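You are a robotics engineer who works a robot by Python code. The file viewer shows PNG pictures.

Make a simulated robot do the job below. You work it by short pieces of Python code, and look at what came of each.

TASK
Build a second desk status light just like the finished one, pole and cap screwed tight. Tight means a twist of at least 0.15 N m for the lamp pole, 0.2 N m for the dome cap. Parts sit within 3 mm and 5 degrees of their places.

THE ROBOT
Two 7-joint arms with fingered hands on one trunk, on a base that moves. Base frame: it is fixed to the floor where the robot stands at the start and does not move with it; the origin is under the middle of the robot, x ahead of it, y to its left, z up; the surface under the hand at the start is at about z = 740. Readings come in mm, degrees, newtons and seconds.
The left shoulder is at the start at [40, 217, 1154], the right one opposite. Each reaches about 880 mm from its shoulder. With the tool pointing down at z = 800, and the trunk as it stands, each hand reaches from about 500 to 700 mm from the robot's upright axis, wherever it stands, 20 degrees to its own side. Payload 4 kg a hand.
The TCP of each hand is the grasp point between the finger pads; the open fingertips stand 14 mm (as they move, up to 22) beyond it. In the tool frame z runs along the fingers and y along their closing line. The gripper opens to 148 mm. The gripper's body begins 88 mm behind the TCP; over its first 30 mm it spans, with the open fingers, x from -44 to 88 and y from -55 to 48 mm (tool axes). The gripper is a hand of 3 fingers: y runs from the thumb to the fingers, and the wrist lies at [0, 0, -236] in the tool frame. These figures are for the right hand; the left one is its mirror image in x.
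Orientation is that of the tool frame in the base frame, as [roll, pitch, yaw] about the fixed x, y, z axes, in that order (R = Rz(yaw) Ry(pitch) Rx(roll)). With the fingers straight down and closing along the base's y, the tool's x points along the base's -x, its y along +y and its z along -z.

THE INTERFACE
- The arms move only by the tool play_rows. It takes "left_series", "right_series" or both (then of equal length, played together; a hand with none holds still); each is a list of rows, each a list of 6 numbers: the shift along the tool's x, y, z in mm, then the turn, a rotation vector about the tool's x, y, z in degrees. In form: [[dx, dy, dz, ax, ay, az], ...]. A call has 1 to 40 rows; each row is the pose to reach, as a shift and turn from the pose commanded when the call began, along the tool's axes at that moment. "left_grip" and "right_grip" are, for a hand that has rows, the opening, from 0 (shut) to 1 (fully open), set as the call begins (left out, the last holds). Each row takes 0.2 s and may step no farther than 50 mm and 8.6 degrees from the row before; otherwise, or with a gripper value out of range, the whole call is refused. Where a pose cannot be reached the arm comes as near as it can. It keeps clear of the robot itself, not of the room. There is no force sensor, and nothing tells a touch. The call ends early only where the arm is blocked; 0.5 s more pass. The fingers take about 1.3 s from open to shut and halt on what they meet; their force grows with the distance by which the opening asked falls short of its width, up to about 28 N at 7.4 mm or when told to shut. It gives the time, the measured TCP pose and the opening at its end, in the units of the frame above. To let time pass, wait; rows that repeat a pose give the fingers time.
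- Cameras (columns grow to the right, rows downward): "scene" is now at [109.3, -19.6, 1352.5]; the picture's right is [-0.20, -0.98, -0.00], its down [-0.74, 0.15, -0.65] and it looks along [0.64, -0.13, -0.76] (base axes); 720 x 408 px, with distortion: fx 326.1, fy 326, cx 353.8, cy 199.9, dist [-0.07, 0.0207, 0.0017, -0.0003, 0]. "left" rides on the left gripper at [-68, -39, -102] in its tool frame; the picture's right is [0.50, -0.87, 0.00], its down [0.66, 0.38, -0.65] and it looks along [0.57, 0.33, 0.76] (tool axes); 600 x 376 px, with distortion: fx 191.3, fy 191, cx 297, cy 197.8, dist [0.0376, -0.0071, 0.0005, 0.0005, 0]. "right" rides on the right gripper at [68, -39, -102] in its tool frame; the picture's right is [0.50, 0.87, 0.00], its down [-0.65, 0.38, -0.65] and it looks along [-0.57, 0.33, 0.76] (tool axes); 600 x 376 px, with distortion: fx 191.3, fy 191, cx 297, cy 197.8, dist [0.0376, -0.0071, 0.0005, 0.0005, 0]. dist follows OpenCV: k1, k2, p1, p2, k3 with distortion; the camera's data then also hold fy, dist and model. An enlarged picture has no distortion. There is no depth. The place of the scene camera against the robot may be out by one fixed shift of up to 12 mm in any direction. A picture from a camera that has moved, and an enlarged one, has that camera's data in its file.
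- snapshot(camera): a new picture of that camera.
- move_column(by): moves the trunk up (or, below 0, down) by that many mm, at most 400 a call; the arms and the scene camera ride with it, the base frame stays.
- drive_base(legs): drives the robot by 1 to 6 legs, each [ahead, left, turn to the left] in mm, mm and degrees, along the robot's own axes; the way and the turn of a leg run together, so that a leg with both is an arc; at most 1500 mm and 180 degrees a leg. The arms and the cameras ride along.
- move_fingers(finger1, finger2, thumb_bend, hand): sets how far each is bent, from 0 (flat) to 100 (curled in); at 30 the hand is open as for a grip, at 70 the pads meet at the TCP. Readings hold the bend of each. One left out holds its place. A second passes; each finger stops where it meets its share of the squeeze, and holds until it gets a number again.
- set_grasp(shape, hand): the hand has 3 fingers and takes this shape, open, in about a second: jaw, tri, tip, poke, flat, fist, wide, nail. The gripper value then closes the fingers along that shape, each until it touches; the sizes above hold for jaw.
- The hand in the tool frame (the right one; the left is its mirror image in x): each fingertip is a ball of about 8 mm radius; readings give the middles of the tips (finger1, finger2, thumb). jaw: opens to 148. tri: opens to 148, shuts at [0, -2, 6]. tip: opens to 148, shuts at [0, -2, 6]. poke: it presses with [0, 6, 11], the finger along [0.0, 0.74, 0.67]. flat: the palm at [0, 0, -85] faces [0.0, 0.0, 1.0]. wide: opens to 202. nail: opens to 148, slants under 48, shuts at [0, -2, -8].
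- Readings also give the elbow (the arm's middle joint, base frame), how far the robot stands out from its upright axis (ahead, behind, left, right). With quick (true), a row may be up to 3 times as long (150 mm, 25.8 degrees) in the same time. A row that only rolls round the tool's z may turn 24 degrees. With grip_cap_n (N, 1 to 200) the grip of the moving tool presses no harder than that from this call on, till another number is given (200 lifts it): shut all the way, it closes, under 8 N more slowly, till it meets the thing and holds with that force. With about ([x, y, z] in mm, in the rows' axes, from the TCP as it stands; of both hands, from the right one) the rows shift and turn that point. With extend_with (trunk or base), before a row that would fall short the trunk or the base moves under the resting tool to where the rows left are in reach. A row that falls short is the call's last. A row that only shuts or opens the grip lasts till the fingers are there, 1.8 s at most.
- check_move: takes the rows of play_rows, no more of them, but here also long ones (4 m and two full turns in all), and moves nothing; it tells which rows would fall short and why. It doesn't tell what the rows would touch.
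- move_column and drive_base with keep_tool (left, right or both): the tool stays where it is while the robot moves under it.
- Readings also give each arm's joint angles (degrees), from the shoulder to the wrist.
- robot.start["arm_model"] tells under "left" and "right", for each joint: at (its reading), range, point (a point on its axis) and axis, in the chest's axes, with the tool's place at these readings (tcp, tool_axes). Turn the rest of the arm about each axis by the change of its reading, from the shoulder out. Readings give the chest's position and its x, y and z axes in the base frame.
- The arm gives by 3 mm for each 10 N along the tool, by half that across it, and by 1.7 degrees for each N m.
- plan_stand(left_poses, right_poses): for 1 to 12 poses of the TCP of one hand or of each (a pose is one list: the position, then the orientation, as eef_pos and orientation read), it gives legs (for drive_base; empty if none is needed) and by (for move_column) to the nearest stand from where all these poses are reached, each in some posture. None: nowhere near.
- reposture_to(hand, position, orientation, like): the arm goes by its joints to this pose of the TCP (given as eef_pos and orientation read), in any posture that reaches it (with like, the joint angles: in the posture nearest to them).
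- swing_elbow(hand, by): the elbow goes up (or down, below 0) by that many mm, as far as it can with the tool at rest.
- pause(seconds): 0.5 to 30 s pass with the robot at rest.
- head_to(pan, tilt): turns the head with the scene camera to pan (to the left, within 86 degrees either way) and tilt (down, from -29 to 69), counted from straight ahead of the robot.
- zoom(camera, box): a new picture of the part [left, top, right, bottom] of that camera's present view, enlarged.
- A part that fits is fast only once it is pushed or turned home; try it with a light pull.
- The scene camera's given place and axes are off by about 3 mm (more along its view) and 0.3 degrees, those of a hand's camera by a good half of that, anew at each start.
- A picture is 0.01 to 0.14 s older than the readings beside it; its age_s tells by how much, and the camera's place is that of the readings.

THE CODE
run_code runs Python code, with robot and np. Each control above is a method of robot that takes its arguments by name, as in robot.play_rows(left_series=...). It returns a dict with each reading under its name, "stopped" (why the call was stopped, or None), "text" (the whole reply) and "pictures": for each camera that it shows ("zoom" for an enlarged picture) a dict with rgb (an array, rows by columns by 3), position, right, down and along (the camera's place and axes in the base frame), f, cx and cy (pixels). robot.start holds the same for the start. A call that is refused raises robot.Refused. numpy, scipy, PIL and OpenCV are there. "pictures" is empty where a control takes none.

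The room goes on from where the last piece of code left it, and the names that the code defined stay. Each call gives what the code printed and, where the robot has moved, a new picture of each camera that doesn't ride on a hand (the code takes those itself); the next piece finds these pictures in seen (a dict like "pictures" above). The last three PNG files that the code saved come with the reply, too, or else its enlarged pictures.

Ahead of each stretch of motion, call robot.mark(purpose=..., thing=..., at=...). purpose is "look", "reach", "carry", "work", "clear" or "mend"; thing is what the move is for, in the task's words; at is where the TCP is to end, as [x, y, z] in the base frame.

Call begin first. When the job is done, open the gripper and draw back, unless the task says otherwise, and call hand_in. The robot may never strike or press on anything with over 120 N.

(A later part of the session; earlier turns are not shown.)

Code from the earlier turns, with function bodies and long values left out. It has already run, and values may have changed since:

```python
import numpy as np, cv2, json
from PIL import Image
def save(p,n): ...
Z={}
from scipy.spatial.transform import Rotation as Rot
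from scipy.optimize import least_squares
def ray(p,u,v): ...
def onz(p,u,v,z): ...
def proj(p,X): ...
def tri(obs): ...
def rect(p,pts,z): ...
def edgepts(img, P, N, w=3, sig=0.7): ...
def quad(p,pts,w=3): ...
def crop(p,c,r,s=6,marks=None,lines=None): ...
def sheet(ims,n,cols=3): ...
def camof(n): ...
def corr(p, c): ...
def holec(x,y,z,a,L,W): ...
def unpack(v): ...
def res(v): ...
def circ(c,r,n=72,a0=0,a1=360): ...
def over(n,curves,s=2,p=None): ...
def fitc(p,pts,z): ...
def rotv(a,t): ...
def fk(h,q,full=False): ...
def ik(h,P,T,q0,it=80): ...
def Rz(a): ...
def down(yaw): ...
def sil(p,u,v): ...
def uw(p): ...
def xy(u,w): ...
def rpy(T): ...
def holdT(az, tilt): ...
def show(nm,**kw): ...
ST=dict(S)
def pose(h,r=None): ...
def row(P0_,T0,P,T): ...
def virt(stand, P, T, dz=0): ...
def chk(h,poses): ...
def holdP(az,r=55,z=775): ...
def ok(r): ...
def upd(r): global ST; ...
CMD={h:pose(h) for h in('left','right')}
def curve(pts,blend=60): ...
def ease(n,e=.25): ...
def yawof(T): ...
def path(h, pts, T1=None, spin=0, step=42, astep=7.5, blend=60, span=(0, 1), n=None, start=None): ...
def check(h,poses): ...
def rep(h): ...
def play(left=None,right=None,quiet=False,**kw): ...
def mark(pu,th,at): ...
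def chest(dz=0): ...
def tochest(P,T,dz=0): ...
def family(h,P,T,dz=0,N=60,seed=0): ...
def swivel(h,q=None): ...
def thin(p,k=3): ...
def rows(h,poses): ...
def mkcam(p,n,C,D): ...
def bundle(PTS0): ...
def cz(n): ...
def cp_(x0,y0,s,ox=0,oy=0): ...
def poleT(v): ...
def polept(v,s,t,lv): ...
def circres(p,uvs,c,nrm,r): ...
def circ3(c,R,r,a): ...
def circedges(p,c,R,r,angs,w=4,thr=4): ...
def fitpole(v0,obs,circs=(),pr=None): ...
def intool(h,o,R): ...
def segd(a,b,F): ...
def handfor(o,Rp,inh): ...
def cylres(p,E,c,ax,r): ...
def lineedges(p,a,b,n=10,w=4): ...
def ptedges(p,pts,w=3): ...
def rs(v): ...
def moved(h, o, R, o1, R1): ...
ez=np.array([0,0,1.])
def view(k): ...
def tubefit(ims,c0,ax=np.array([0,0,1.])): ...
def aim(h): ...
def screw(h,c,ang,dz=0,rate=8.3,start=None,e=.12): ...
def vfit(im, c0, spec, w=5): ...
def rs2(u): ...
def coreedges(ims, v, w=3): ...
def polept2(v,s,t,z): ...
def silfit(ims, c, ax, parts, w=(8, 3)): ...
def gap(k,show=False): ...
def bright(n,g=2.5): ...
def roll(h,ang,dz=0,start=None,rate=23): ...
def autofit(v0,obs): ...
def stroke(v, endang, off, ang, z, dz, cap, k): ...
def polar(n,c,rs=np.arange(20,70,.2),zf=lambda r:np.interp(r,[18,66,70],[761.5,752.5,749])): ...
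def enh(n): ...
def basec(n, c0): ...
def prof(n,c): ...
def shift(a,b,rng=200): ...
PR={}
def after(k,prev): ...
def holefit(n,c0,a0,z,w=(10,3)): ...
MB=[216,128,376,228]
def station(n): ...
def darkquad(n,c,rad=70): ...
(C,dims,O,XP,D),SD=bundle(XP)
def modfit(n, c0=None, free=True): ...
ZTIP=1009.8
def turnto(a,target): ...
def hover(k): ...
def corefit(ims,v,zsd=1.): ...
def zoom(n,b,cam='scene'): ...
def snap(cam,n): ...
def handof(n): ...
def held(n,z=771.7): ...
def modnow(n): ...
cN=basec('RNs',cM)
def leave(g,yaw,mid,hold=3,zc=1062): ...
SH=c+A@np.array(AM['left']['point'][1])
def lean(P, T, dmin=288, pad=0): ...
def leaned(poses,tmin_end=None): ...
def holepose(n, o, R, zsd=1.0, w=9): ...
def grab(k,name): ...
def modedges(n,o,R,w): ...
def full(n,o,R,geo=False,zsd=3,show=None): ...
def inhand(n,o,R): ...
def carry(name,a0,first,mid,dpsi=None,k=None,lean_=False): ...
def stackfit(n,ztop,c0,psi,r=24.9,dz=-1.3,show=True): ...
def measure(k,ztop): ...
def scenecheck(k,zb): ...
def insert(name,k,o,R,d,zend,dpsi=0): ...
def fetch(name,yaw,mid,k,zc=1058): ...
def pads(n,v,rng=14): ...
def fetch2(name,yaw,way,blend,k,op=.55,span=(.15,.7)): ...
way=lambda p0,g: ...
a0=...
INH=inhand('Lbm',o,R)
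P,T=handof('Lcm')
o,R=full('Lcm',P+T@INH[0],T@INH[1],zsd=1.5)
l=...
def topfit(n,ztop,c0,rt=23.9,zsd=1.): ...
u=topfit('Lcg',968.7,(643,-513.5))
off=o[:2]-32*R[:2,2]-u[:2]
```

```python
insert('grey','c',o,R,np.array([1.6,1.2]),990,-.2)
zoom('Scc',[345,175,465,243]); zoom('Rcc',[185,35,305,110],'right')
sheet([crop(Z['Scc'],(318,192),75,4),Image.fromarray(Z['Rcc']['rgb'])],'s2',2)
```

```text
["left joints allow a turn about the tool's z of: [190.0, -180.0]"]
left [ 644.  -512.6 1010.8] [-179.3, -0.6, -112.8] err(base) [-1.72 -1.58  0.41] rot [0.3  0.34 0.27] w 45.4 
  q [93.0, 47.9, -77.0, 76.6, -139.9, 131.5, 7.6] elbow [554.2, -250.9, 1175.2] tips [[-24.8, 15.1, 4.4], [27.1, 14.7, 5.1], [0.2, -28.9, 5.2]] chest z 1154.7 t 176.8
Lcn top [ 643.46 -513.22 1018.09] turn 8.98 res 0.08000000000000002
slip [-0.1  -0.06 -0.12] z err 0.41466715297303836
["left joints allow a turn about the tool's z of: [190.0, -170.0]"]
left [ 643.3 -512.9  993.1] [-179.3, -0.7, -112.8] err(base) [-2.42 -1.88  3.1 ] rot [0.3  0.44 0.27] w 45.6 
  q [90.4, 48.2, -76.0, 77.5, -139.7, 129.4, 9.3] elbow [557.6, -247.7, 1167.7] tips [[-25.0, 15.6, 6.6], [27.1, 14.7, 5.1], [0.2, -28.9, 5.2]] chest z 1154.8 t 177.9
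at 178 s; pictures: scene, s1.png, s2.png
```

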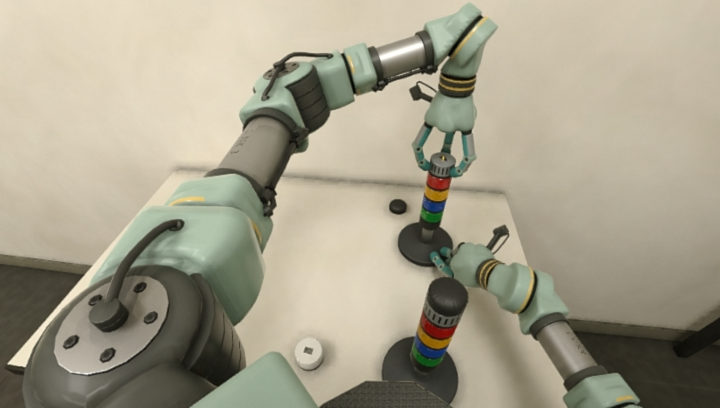

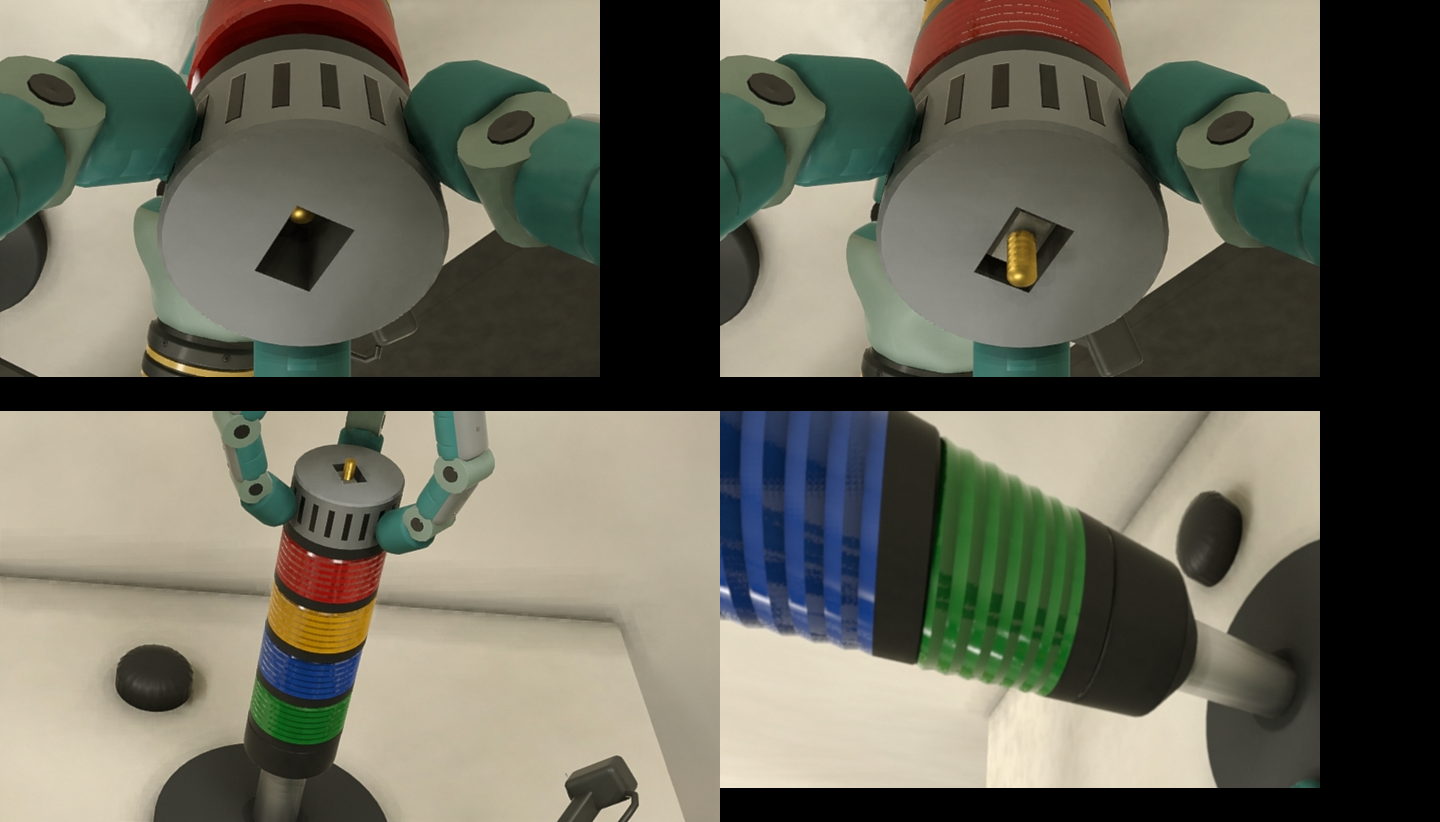

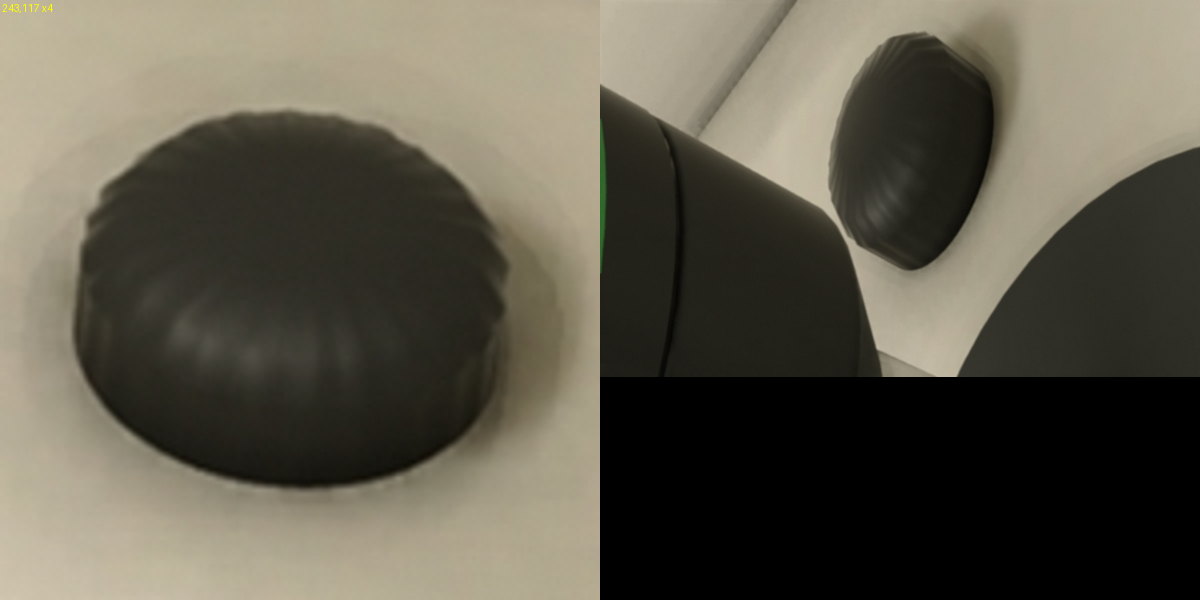

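```python
a=cp_(243,117,4)
Es=ptedges(Z['Scc'],[a(80,365),a(110,410),a(160,450),a(230,478),a(310,487),a(390,475),a(450,445),a(485,405)],3)
Er=ptedges(Z['Rcc'],[(391,95),(394,125),(388,160),(376,195),(358,230),(338,255),(322,267)],3)
s=least_squares(lambda u:np.r_[circres(cz('Scc'),Es,np.r_[u[:2],740.5],ez,u[2]),circres(cz('Rcc'),Er,np.r_[u[:2],740.5],ez,u[2])],[775,-458,25],loss='soft_l1'); print(s.x,s.fun); CP=s.x[:2]
for n,E in(('Scc',Es),('Rcc',Er)): print(n,least_squares(lambda u:circres(cz(n),E,np.r_[u,740.5],ez,25),CP).x)
sheet([over(n,[circ((*CP,z),r,60) for z,r in[(740.5,25),(754.5,25),(762,12)]]) for n in['Scc','Rcc']],'s1',1)
for dz in(0,-30,-60,-100):
    print(dz,chk('left',[(np.r_[CP,755-dz],down(290))])['text'].split('\n')[0][:160])
print(np.linalg.norm(CP-SH[:2]))
```

```text
[ 775.66 -459.81   24.98] [-0.2   0.1   0.4   0.56  0.66  0.77  0.53  0.44 -0.03 -0.07 -0.17 -0.51 -0.53 -0.62 -0.44]
Scc [ 775.32 -459.94]
Rcc [ 775.91 -459.8 ]
0 left hand would fall short: row 1 (row 1: the arm is stretched; short by 12.0 mm and 2.0 degrees; the last pose is in reach with the trunk moved by -50.0 mm; wi
-30 every row is in reach
-60 every row is in reach
-100 every row is in reach
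633.0489188988216
at 178 s; pictures: scene, s1.png
```

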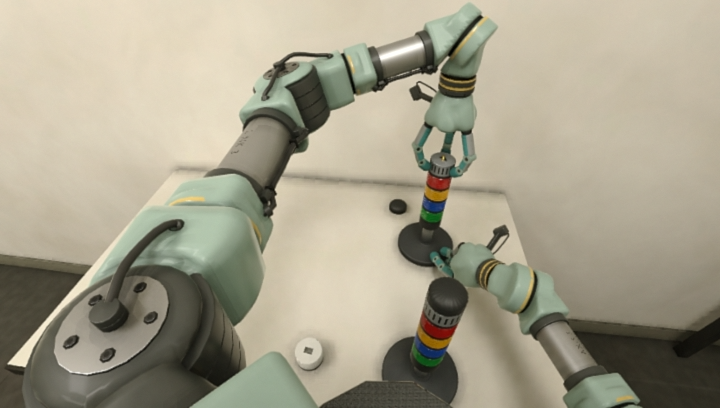

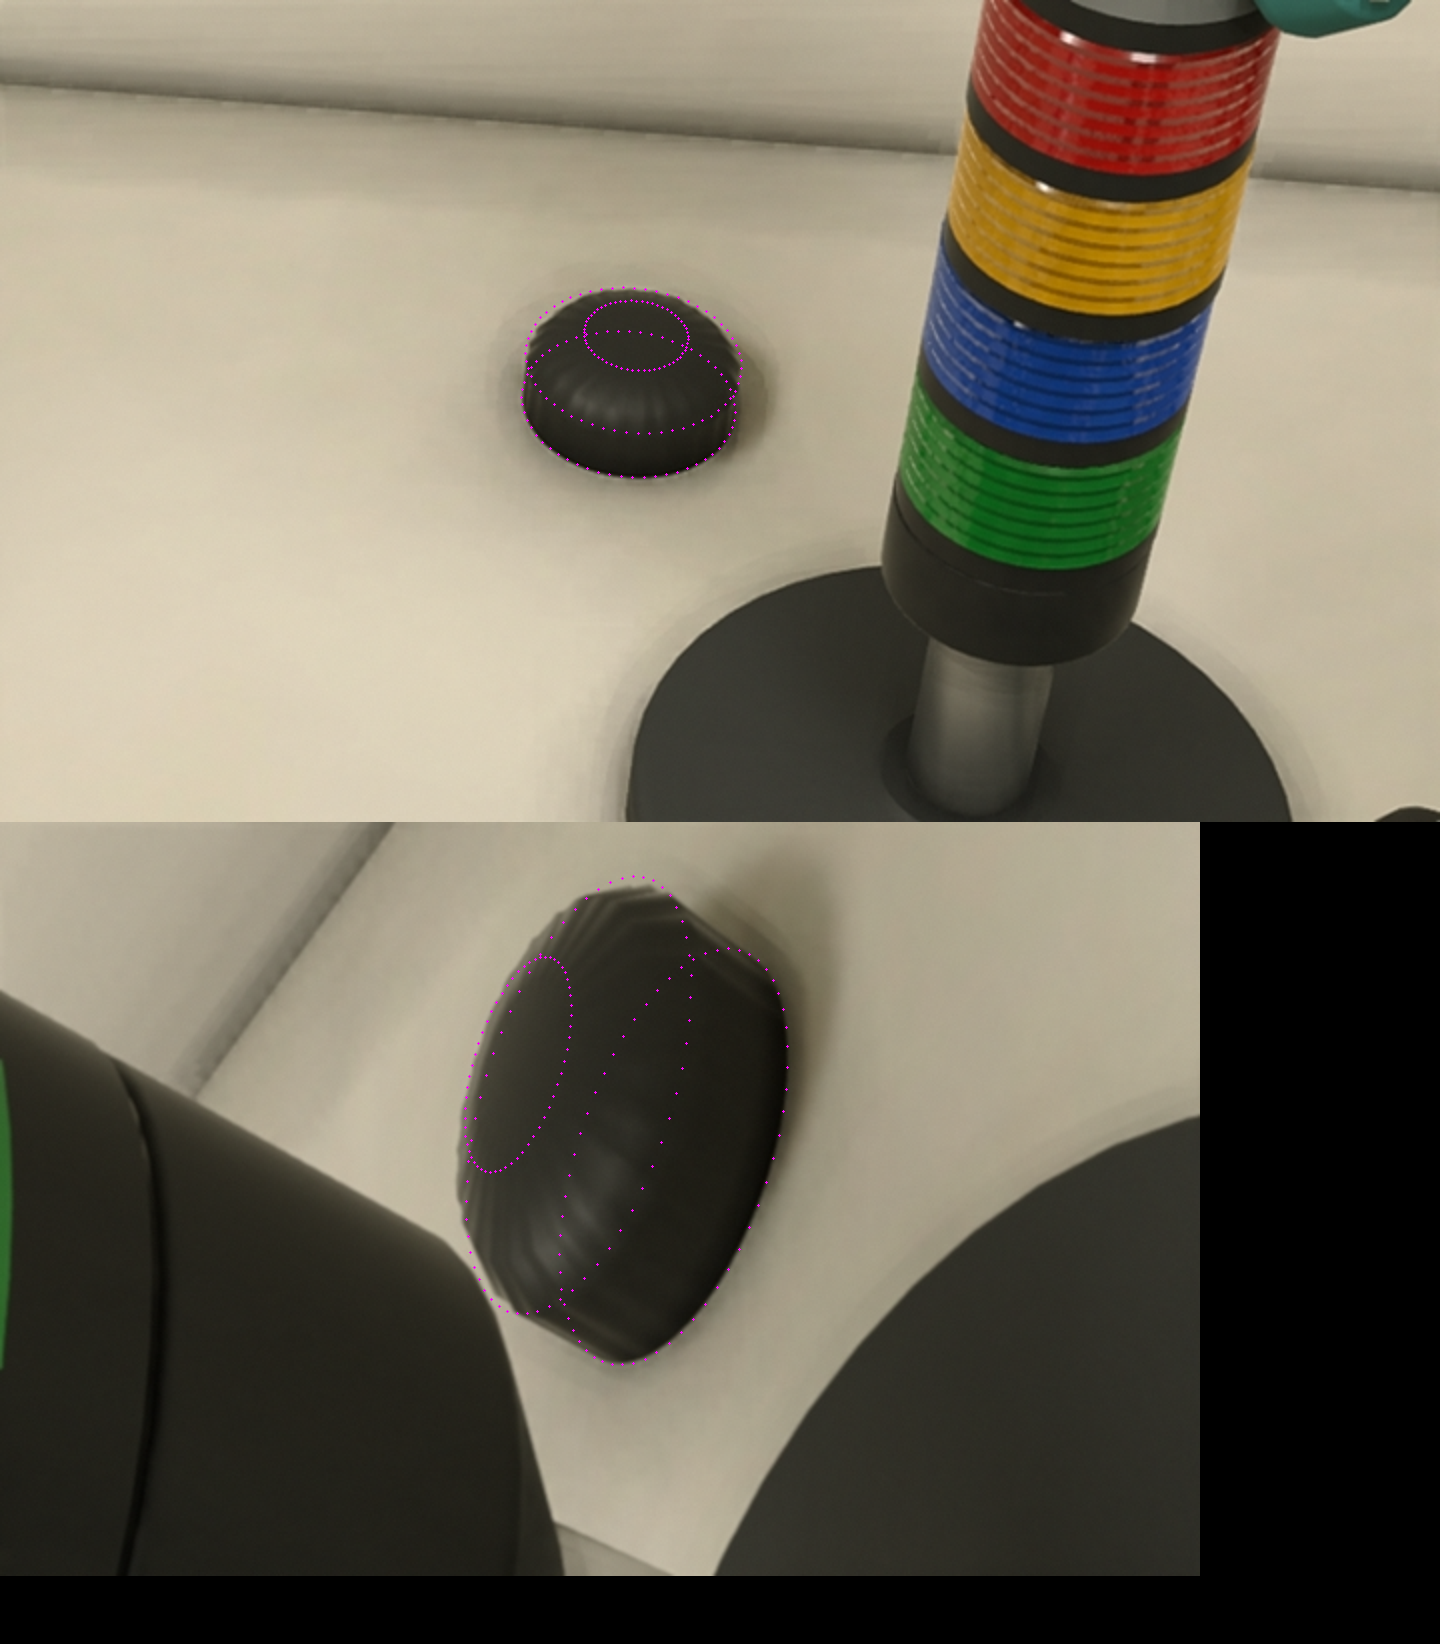

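```python
CPL=CP+[1.5,1.5]; p0,T0=CMD['left']
mark('clear','buzzer module',p0); play(left=[CMD['left']],left_grip=.52,quiet=True)
pa=path('left',[np.r_[p0[:2],1052],np.r_[CPL+[-15,6],1035],np.r_[CPL+[-8,4],960]],down(292),spin=292-yawof(T0)%360,blend=[20,50],span=(.15,.85),step=36); c1=check('left',pa); print(len(pa),c1)
for p,T in pa: print(p.round(),end=' ')
if c1.startswith('every'):
    mark('reach','dome cap',np.r_[CPL,756]); play(left=pa); rep('right')
    r=upd(robot.move_column(by=-70,keep_tool='both')); print(r['stopped']); rep('left'); rep('right'); aim('left'); aim('right')
```

```text
["left joints allow a turn about the tool's z of: [190.0, -170.0]"]
11 every row is in reach
[ 646. -511.  999.] [ 646. -511. 1018.] [ 649. -510. 1044.] [ 671. -498. 1048.] [ 695. -486. 1045.] [ 719. -474. 1041.] [ 742. -463. 1033.] [ 759. -455. 1014.] [ 767. -454.  988.] [ 768. -454.  969.] [ 769. -454.  960.] ["left joints allow a turn about the tool's z of: [200.0, -150.0]"]
left [ 768.3 -456.4  960.8] [179.9, -0.3, -68.2] err(base) [-0.86 -2.09  0.8 ] rot [-0.1  0.3  0.2] w 76.3 
  q [91.6, 44.3, -80.4, 41.1, -138.3, 120.6, 26.9] elbow [552.5, -272.5, 1165.7] tips [[-39.8, 22.8, 5.6], [39.2, 22.7, 4.8], [-0.3, -46.2, 6.7]] chest z 1151.4 t 182.0
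right [ 589.2 -541.3  784.9] [-121.8, -6.7, -63.7] err(base) [0.22 1.05 5.38] rot [ 0.46 -0.08  0.04] w 0.0 
  q [53.7, -11.5, -73.1, 53.1, -121.5, 34.1, -40.0] elbow [127.2, -643.7, 950.0] tips [[8.0, 8.7, 13.8], [-14.9, 8.2, 14.8], [0.3, 33.8, -10.9]] chest z 1151.4 t 182.0
STOPPED the arm was blocked; the commanded pose is now the measured one
the arm was blocked; the commanded pose is now the measured one
left [ 769.3 -455.9  960.4] [180.0, -0.3, -68.2] err(base) [ 0.14 -1.59  0.4 ] rot [-0.   0.3  0.2] w 76.3 
  q [96.8, 42.9, -82.6, 38.0, -140.6, 126.0, 22.1] elbow [549.7, -280.6, 1149.5] tips [[-39.8, 22.8, 5.6], [39.2, 22.7, 4.8], [-0.3, -46.2, 6.7]] chest z 1109.5 t 183.6
right [ 588.9 -541.8  788.8] [-121.5, -6.6, -63.6] err(base) [-0.08  0.55  9.28] rot [ 0.77 -0.21  0.08] w 0.0 
  q [56.7, -9.7, -72.3, 60.5, -128.0, 39.4, -32.0] elbow [127.8, -662.7, 921.1] tips [[8.0, 8.7, 13.8], [-15.8, 10.9, 14.5], [0.3, 33.8, -10.9]] chest z 1109.5 t 183.6
left aim - measured [-0.75  0.56 -0.03] aim - my command [-0.59 -1.06  0.37]
right aim - measured [ 1.17  0.72 -4.09] aim - my command [1.29 1.41 5.13]
at 184 s; pictures: scene
```

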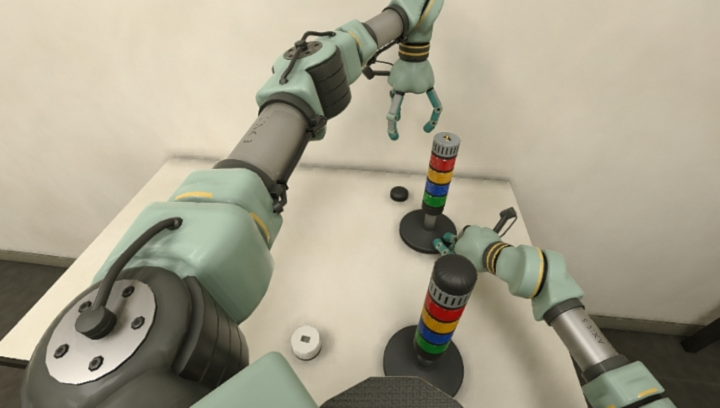

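```python
print(r['text'])
zoom('Sdt',[345,120,505,265]); zoom('Rds',[190,80,330,168],'right'); snap('right','Rdw'); zoom('Ldc',[226,70,366,158],'left')
sheet([Image.fromarray(Z[n]['rgb']) for n in['Sdt','Rdw','Ldc','Rds']],'s1',2)
cd=basec('Rds',cN); PR['d']=prof('Rds',cd); print(cN,cd,shift(PR['N'],PR['d']))
def sync(h):
    r=robot.check_move(**{h+'_series':[[0,0,0,0,0,0]]}); t=np.array(r[h+' fingertips at the last pose, as now bent (base frame)']); tp=np.array(ST[h+'_fingertips']); p,T=pose(h)
    CMD[h]=(p+(t-(p+tp@T.T)).mean(0),T); print(h,CMD[h][0])
sync('left');sync('right')
pa=path('left',[np.r_[CPL,850],np.r_[CPL,754]],down(292),step=36); print(check('left',pa))
```

```text
time: 183.6
left_eef_pos: [769.3, -455.9, 960.4]
left_orientation: [180.0, -0.3, -68.2]
left_grip_width: 76.3
left_shape: jaw
left_bend: [49.0, 50.0, 49.0]
left_fingertips: [[-39.8, 22.8, 5.6], [39.2, 22.7, 4.8], [-0.3, -46.2, 6.7]]
left_joint angles: [96.8, 42.9, -82.6, 38.0, -140.6, 126.0, 22.1]
left_elbow: [549.7, -280.6, 1149.5]
right_eef_pos: [588.9, -541.8, 788.8]
right_orientation: [-121.5, -6.6, -63.6]
right_grip_width: 0.0
right_shape: flat
right_bend: [63.0, 60.0, 77.0]
right_fingertips: [[8.0, 8.7, 13.8], [-15.8, 10.9, 14.5], [0.3, 33.8, -10.9]]
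right_joint angles: [56.7, -9.7, -72.3, 60.5, -128.0, 39.4, -32.0]
right_elbow: [127.8, -662.7, 921.1]
trunk travel left (down, up): [-286.0, 220.0]
robot x, y, heading: [-1.0, -317.6, -49.8]
stands out: [658.0, 276.0, 582.0, 280.0]
chest position: [4.2, -322.2, 1109.5]
chest axes: [[0.6466, -0.7629, -0.0024], [0.7629, 0.6466, -0.0001], [0.0017, -0.0018, 1.0]]
head pan, tilt: [50.1, 42.0]
stopped: the arm was blocked; the commanded pose is now the measured one
[ 645.53 -508.98] [ 644.51 -511.47] (np.float64(0.25), np.float64(0.75), np.float64(-13.25), np.float64(0.32))
left [ 768.55 -455.34  960.37]
right [ 590.07 -541.08  784.71]
every row is in reach
at 184 s; pictures: scene, s1.png
```

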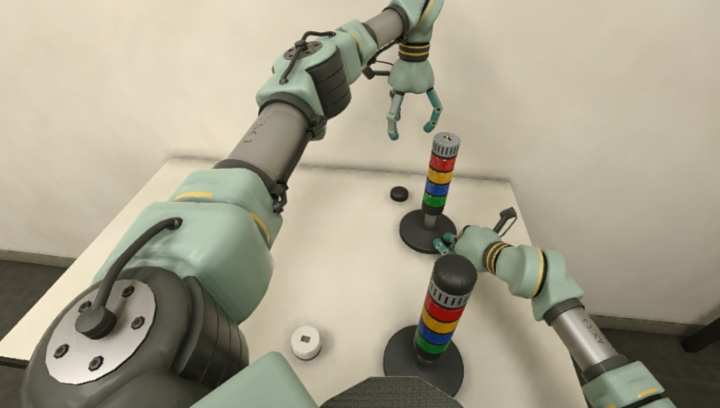

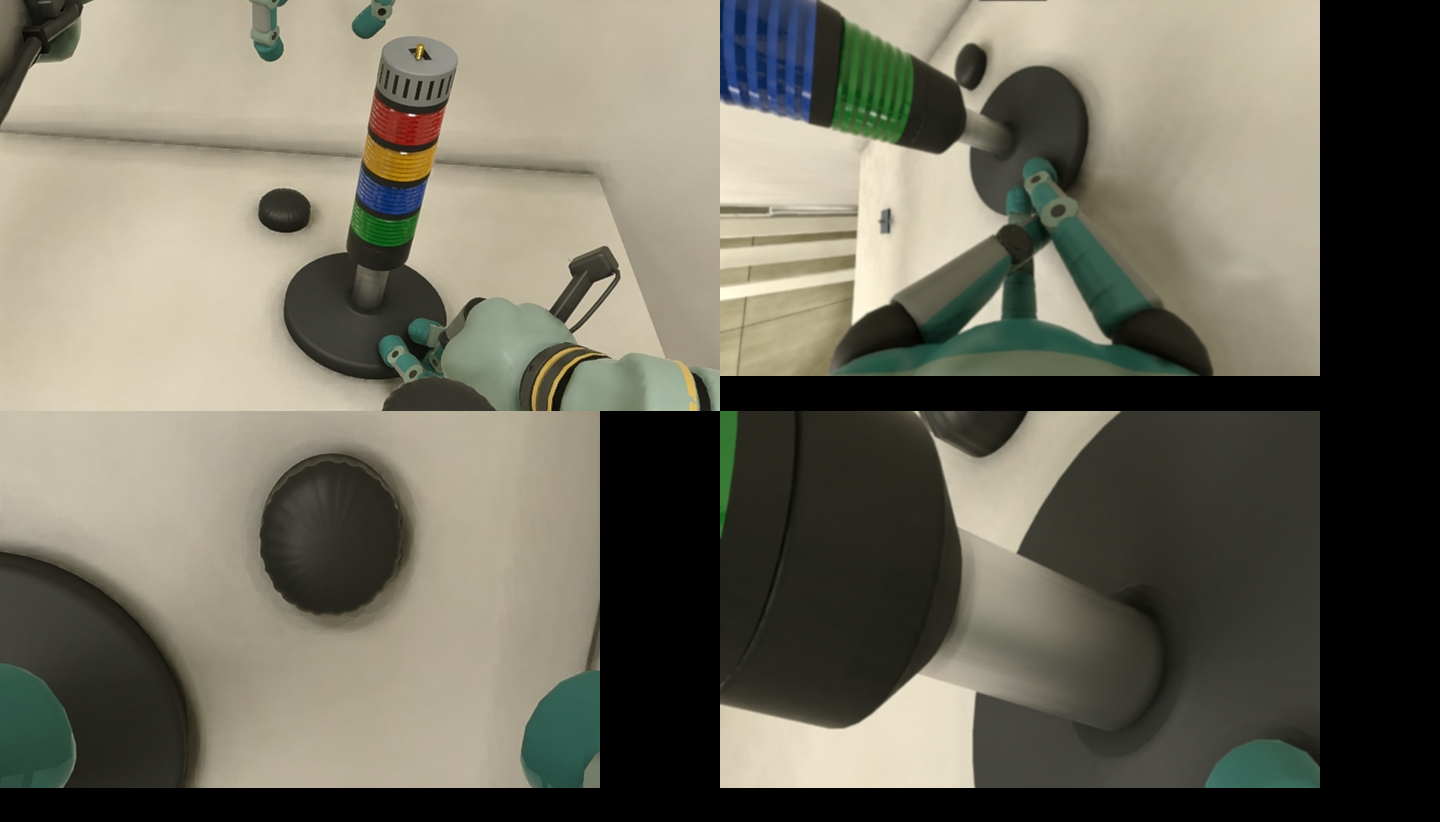

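```python
p=cz('Ldc'); u=np.r_[CPL]
for w in(8,3):
    d=p['position'][:2]-u; az=np.degrees(np.arctan2(d[1],d[0])); E=circedges(p,np.r_[u,740.3],np.eye(3),25,az+np.r_[-70:71:5],w,5)
    u=least_squares(lambda u:circres(p,E,np.r_[u,740.3],ez,25),u,loss='cauchy').x
print(u); CPL=u
g=np.r_[CPL+[.5,.5],756.5]
pa=path('left',[np.r_[g[:2],850],g],down(292),step=30); c1=check('left',pa); print(c1)
if c1.startswith('every'):
    mark('reach','dome cap',g); play(left=pa)
    zoom('Lem',[196,110,396,235],'left'); zoom('Ree',[150,0,330,113],'right'); zoom('See',[345,160,465,228])
    sheet([Image.fromarray(Z[n]['rgb']) for n in['Lem','Ree','See']],'s1',2)
```

```text
[ 777.69 -456.83]
every row is in reach
["left joints allow a turn about the tool's z of: [200.0, -150.0]"]
left [ 778.6 -456.7  756.2] [179.6, -0.4, -68.1] err(base) [ 0.41 -0.37 -0.3 ] rot [-0.4  0.4  0.1] w 76.3 
  q [75.1, 34.5, -71.9, 19.1, -132.2, 97.6, 25.5] elbow [533.1, -326.7, 1041.7] tips [[-39.8, 22.8, 5.6], [39.2, 22.7, 4.8], [-0.3, -46.2, 6.7]] chest z 1113.2 t 186.1
at 186 s; pictures: scene, s1.png
```

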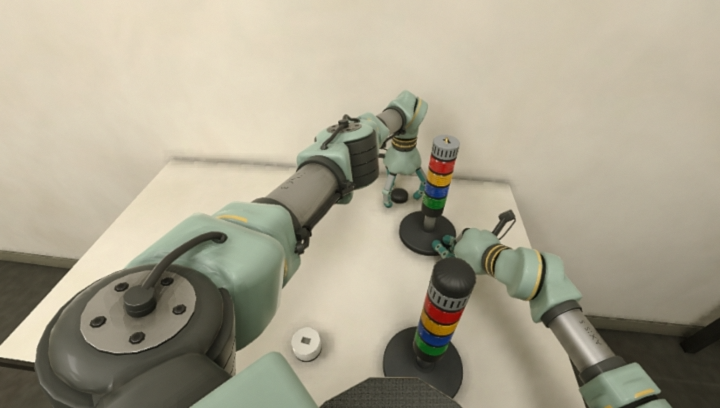

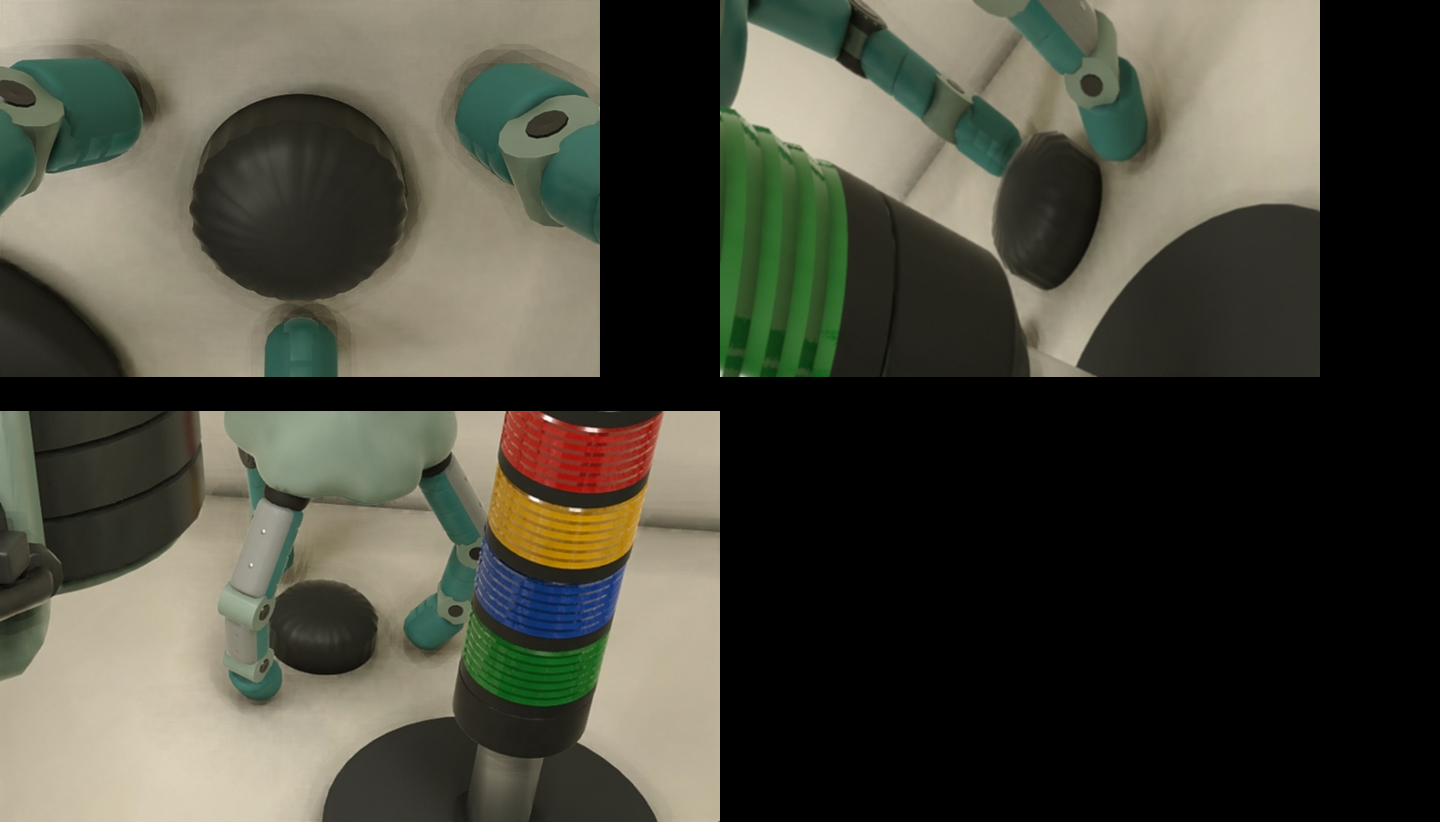

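```python
def capfit(n,o,R,zsd=1.,tilt=False,w0=8,show=None):
    p=cz(n); o0=o.copy()
    for w in(w0,3,2):
        d=R.T@(p['position']-o); az=np.degrees(np.arctan2(d[1],d[0])); E=circedges(p,o,R,25,az+np.r_[-64:65:3],w,3)
        s=least_squares(lambda u:np.r_[circres(p,E,u,R[:,2],25),(u[2]-o0[2])/zsd],o,loss='cauchy'); o=s.x
    print(n,'cap bottom',o,'n',len(E),'med',np.median(np.abs(s.fun)).round(2),'in tool',inhand(n,o,R)[0]); return o
o=capfit('Lem',np.r_[CPL,740.3],np.eye(3)); capfit('Lem',np.r_[CPL,740.3],np.eye(3),100)
```

```text
Lem cap bottom [ 777.65 -457.19  739.73] n 43 med 0.08 in tool [ 0.43 -0.13 17.39]
Lem cap bottom [ 777.62 -457.38  739.27] n 43 med 0.04 in tool [ 0.59 -0.03 17.86]
at 186 s; pictures: none, as the robot has not moved
```

```python
p1=path('left',[CMD['left'][0]+[0,0,-3.2]],n=1)
mark('reach','dome cap',p1[-1][0]); play(left=p1,left_grip=.45,quiet=True); play(left=[CMD['left']],left_grip=0,grip_cap_n=12)
zoom('Lfm',MB,'left'); zoom('Rfe',[150,0,330,113],'right')
P,T=handof('Lfm'); o=capfit('Lfm',np.r_[P[:2],739.7],np.eye(3)); INH=inhand('Lfm',o,np.eye(3))
sheet([over('Lfm',[circ(o,25),circ(o+[0,0,13],25)],s=1),Image.fromarray(Z['Rfe']['rgb'])],'s1',2)
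```

```text
["left joints allow a turn about the tool's z of: [190.0, -150.0]"]
["left joints allow a turn about the tool's z of: [190.0, -150.0]"]
left [ 779.9 -457.7  755.1] [179.8, -0.3, -68.0] err(base) [ 1.71 -1.37  1.8 ] rot [-0.2  0.3  0. ] w 48.5 
  q [75.1, 33.9, -71.9, 17.9, -132.1, 97.1, 25.1] elbow [530.8, -331.3, 1042.7] tips [[-28.1, 15.8, 5.6], [27.9, 15.5, 5.7], [0.0, -31.9, 6.1]] chest z 1113.2 t 187.8
Lfm cap bottom [ 779.04 -455.91  739.17] n 42 med 0.08 in tool [-1.03 -0.9  15.2 ]
at 188 s; pictures: scene, s1.png
```

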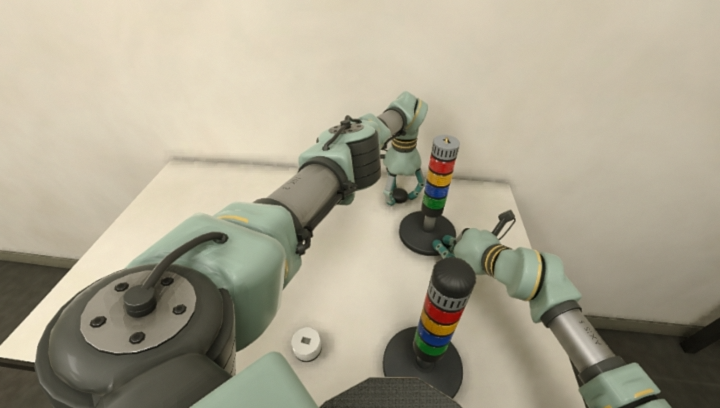

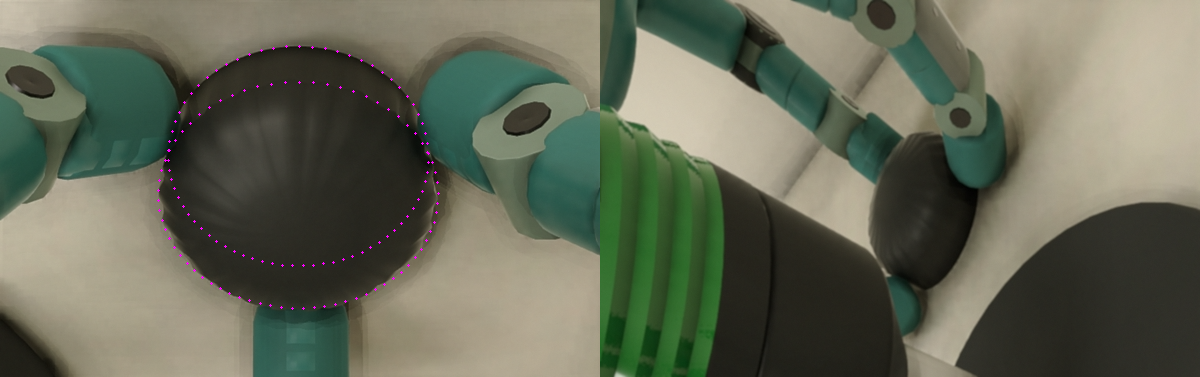

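```python
BL=np.array([643.2,-513.2]); g=CMD['left'][0]
for sp in(98,):
    Ph,Th=handfor([*BL,ZTIP+6],Rz(sp),INH); Ph=Ph+[1.8,.8,-1]
    pa=path('left',[np.r_[g[:2]+[-4,2],1052],Ph+[0,0,16],Ph],Th,spin=sp,blend=[55,14],span=(.3,.97),astep=8,step=38); print(sp,len(pa),Ph,check('left',pa))
    pb=path('left',[Ph+[0,0,-12]],start=pa[-1],n=1); pc=roll('left',-315,start=pb[-1]); print(check('left',thin(pa,2)+pb+pc))
for p,T in pa: print(p.round(),round(yawof(T)),end=' ')
```

```text
98 23 [ 646.27 -512.66 1030.  ] every row is in reach
every row is in reach
[ 778. -456.  759.] -68 [ 778. -456.  768.] -68 [ 778. -456.  781.] -68 [ 778. -456.  799.] -68 [ 777. -456.  820.] -68 [ 777. -456.  843.] -68 [ 777. -456.  865.] -68 [ 776. -455.  888.] -66 [ 776. -455.  911.] -58 [ 776. -455.  934.] -50 [ 775. -455.  956.] -43 [ 775. -455.  979.] -35 [ 775. -455. 1002.] -27 [ 770. -456. 1024.] -19 [ 758. -462. 1041.] -12 [ 738. -471. 1049.] -4 [ 717. -480. 1049.] 4 [ 697. -490. 1048.] 12 [ 677. -498. 1047.] 19 [ 662. -506. 1047.] 25 [ 650. -511. 1043.] 29 [ 646. -513. 1035.] 30 [ 646. -513. 1030.] 30
at 188 s; pictures: scene
```

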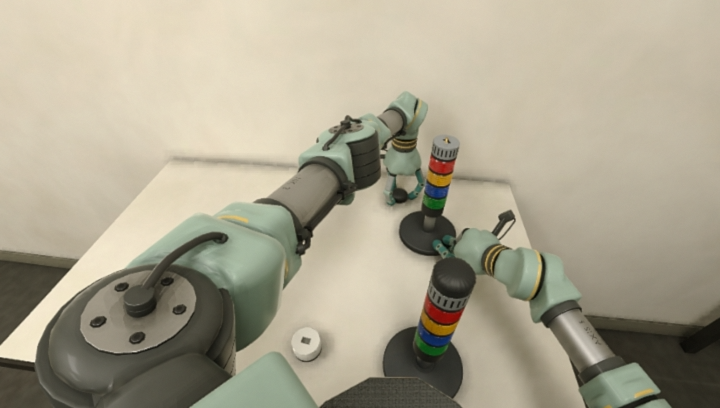

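```python
mark('carry','dome cap',Ph)
pR=[CMD['right']]*14+path('right',[CMD['right'][0]+[-.5,-.5,-4.5]],n=5)
play(left=pa,right=pR)
zoom('Lgm',MB,'left'); zoom('Lgg',[246,88,346,151],'left'); zoom('Sgt',[390,100,510,168])
sheet([Image.fromarray(Z[n]['rgb']) for n in['Lgm','Lgg','Sgt']],'s1',2)
```

```text
["left joints allow a turn about the tool's z of: [320.0, -40.0]", "right joints allow a turn about the tool's z of: [90.0, -250.0]"]
left [ 644.7 -512.  1031.1] [-180.0, -0.2, 29.7] err(base) [-1.57  0.66  1.1 ] rot [ 0.13 -0.04  0.24] w 45.6 
  q [103.3, 45.4, -84.1, 70.5, -138.3, 137.3, 143.7] elbow [550.2, -259.4, 1183.4] tips [[-26.5, 14.5, 4.2], [26.4, 15.1, 4.6], [0.4, -27.4, 4.8]] chest z 1116.1 t 193.0
right [ 587.9 -541.7  782.9] [-121.7, -6.5, -63.4] err(base) [-1.67 -0.12  2.69] rot [-0.18 -0.22 -0.02] w 0.0 
  q [55.9, -10.0, -72.4, 58.7, -126.3, 38.2, -34.1] elbow [122.4, -660.1, 924.0] tips [[8.0, 8.7, 13.8], [-14.3, 6.3, 13.9], [0.3, 33.8, -10.9]] chest z 1116.1 t 193.0
at 193 s; pictures: scene, s1.png
```

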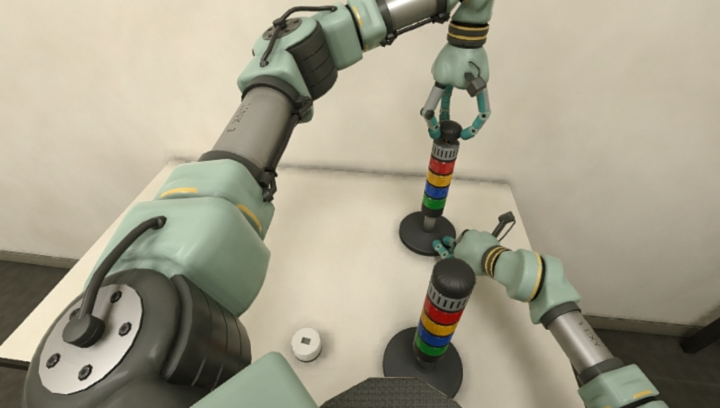

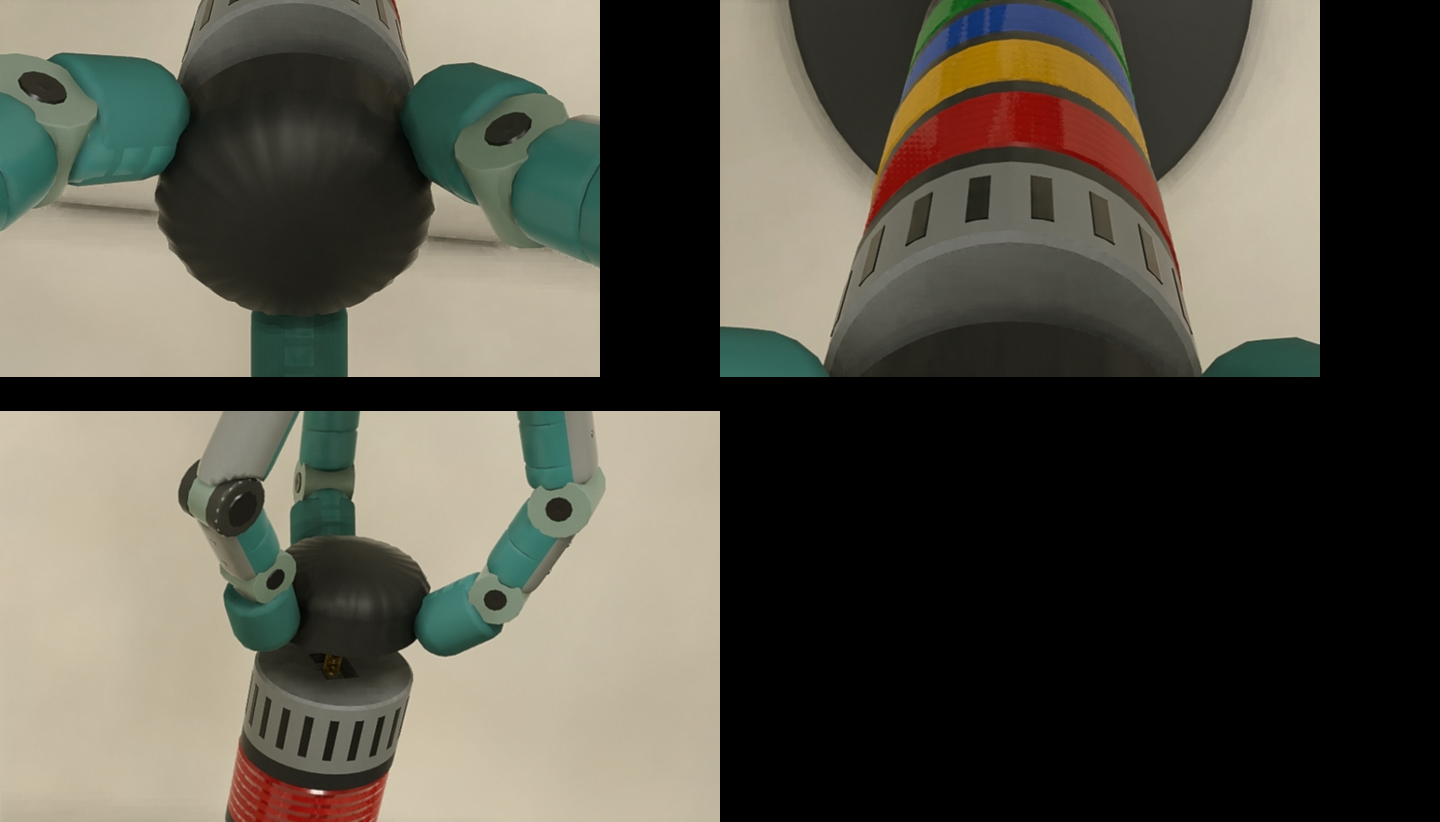

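```python
def capfull(n,o,R,ref=None,zsd=1.):
    p=cz(n); o0=o.copy()
    for w in(8,4,3):
        d=R.T@(p['position']-o); az=np.degrees(np.arctan2(d[1],d[0])); E=circedges(p,o,R,25,az+np.r_[-55:56:3],w,3); E2=circedges(p,o+13*R[:,2],R,24.7,az+np.r_[85:160:2,200:276:2],w,8)
        def rs(u):
            R1=R@Rot.from_rotvec(np.radians([u[3],u[4],0])).as_matrix(); return np.r_[circres(p,E,u[:3],R1[:,2],25),circres(p,E2,u[:3]+13*R1[:,2],R1[:,2],24.7)*.5,(u[2]-o0[2])/zsd]
        s=least_squares(rs,np.r_[o,0,0],loss='soft_l1'); o=s.x[:3]; R=R@Rot.from_rotvec(np.radians([s.x[3],s.x[4],0])).as_matrix()
    print(n,'bottom',o,'lean',R[:2,2]*57.3,'in tool',inhand(n,o,R)[0],inhand(n,o,R)[1][:2,2]*57.3); return o,R
capfull('Lfm',np.array([779,-456,739.2]),np.eye(3)); capfull('Lem',np.array([777.6,-457.2,739.5]),np.eye(3))
P,T=handof('Lgm'); oc,Rc=capfull('Lgm',P+T@INH[0],T@INH[1]); o=capfit('Lgm',P+T@INH[0],T@INH[1])
u=topfit('Lgg',1000.7,BL); print('off',o[:2]-u[:2],oc[:2]-u[:2],'gap',o[2]-u[2])
p=cz('Sgt'); l=np.array([.31,.95])
def scirc(n,c,r,angs):
    p=cz(n); c=np.array(c,float)
    for w in(7,3):
        d=p['position']-c; az=np.degrees(np.arctan2(d[1],d[0])); E=circedges(p,c,np.eye(3),r,az+angs,w,4)
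        c[:2]=least_squares(lambda u:circres(p,E,np.r_[u,c[2]],ez,r),c[:2],loss='cauchy').x
    return c
sc=scirc('Sgt',[641.5,-514.7,1016],25,np.r_[-35:61:4]); sg=scirc('Sgt',[641.5,-514.7,973.7],24.9,np.r_[-75:76:4]); st=onz(p,334,252,1004.5)
print('scene cap',sc,'grey',sg,'stud',st,'lateral',(sc-sg)[:2]@l,(sc-st)[:2]@l,'left lateral',(o[:2]-u[:2])@l)
sheet([over('Lgm',[circ(o,25),circ(o+[0,0,13],24.7),circ(u,23.9)]),over('Sgt',[circ(sc,25),circ(sg,25)])],'s1',1)
```

```text
Lfm bottom [ 778.81 -456.61  738.3 ] lean [1.34 2.06] in tool [-0.47 -0.43 16.07] [-1.17 -1.89]
Lem bottom [ 777.4  -458.16  738.52] lean [0.67 2.84] in tool [ 1.22  0.47 18.6 ] [-2.07 -1.32]
Lgm bottom [ 645.45 -512.47 1016.37] lean [-1.77 -0.54] in tool [-0.35  0.09 14.55] [-1.7  -0.43]
Lgm cap bottom [ 645.46 -512.55 1015.64] n 39 med 0.3 in tool [-0.39  0.16 15.28]
Lgg top [ 642.9  -513.36 1000.71] 1.19
off [2.56 0.81] [2.56 0.89] gap 14.926787923025927
scene cap [ 643.07 -510.54 1016.  ] grey [ 644.72 -516.26  973.7 ] stud [ 637.21 -513.84 1004.5 ] lateral 4.925135394737407 4.95320131021794 left lateral 1.5635131618460958
at 193 s; pictures: s1.png
```

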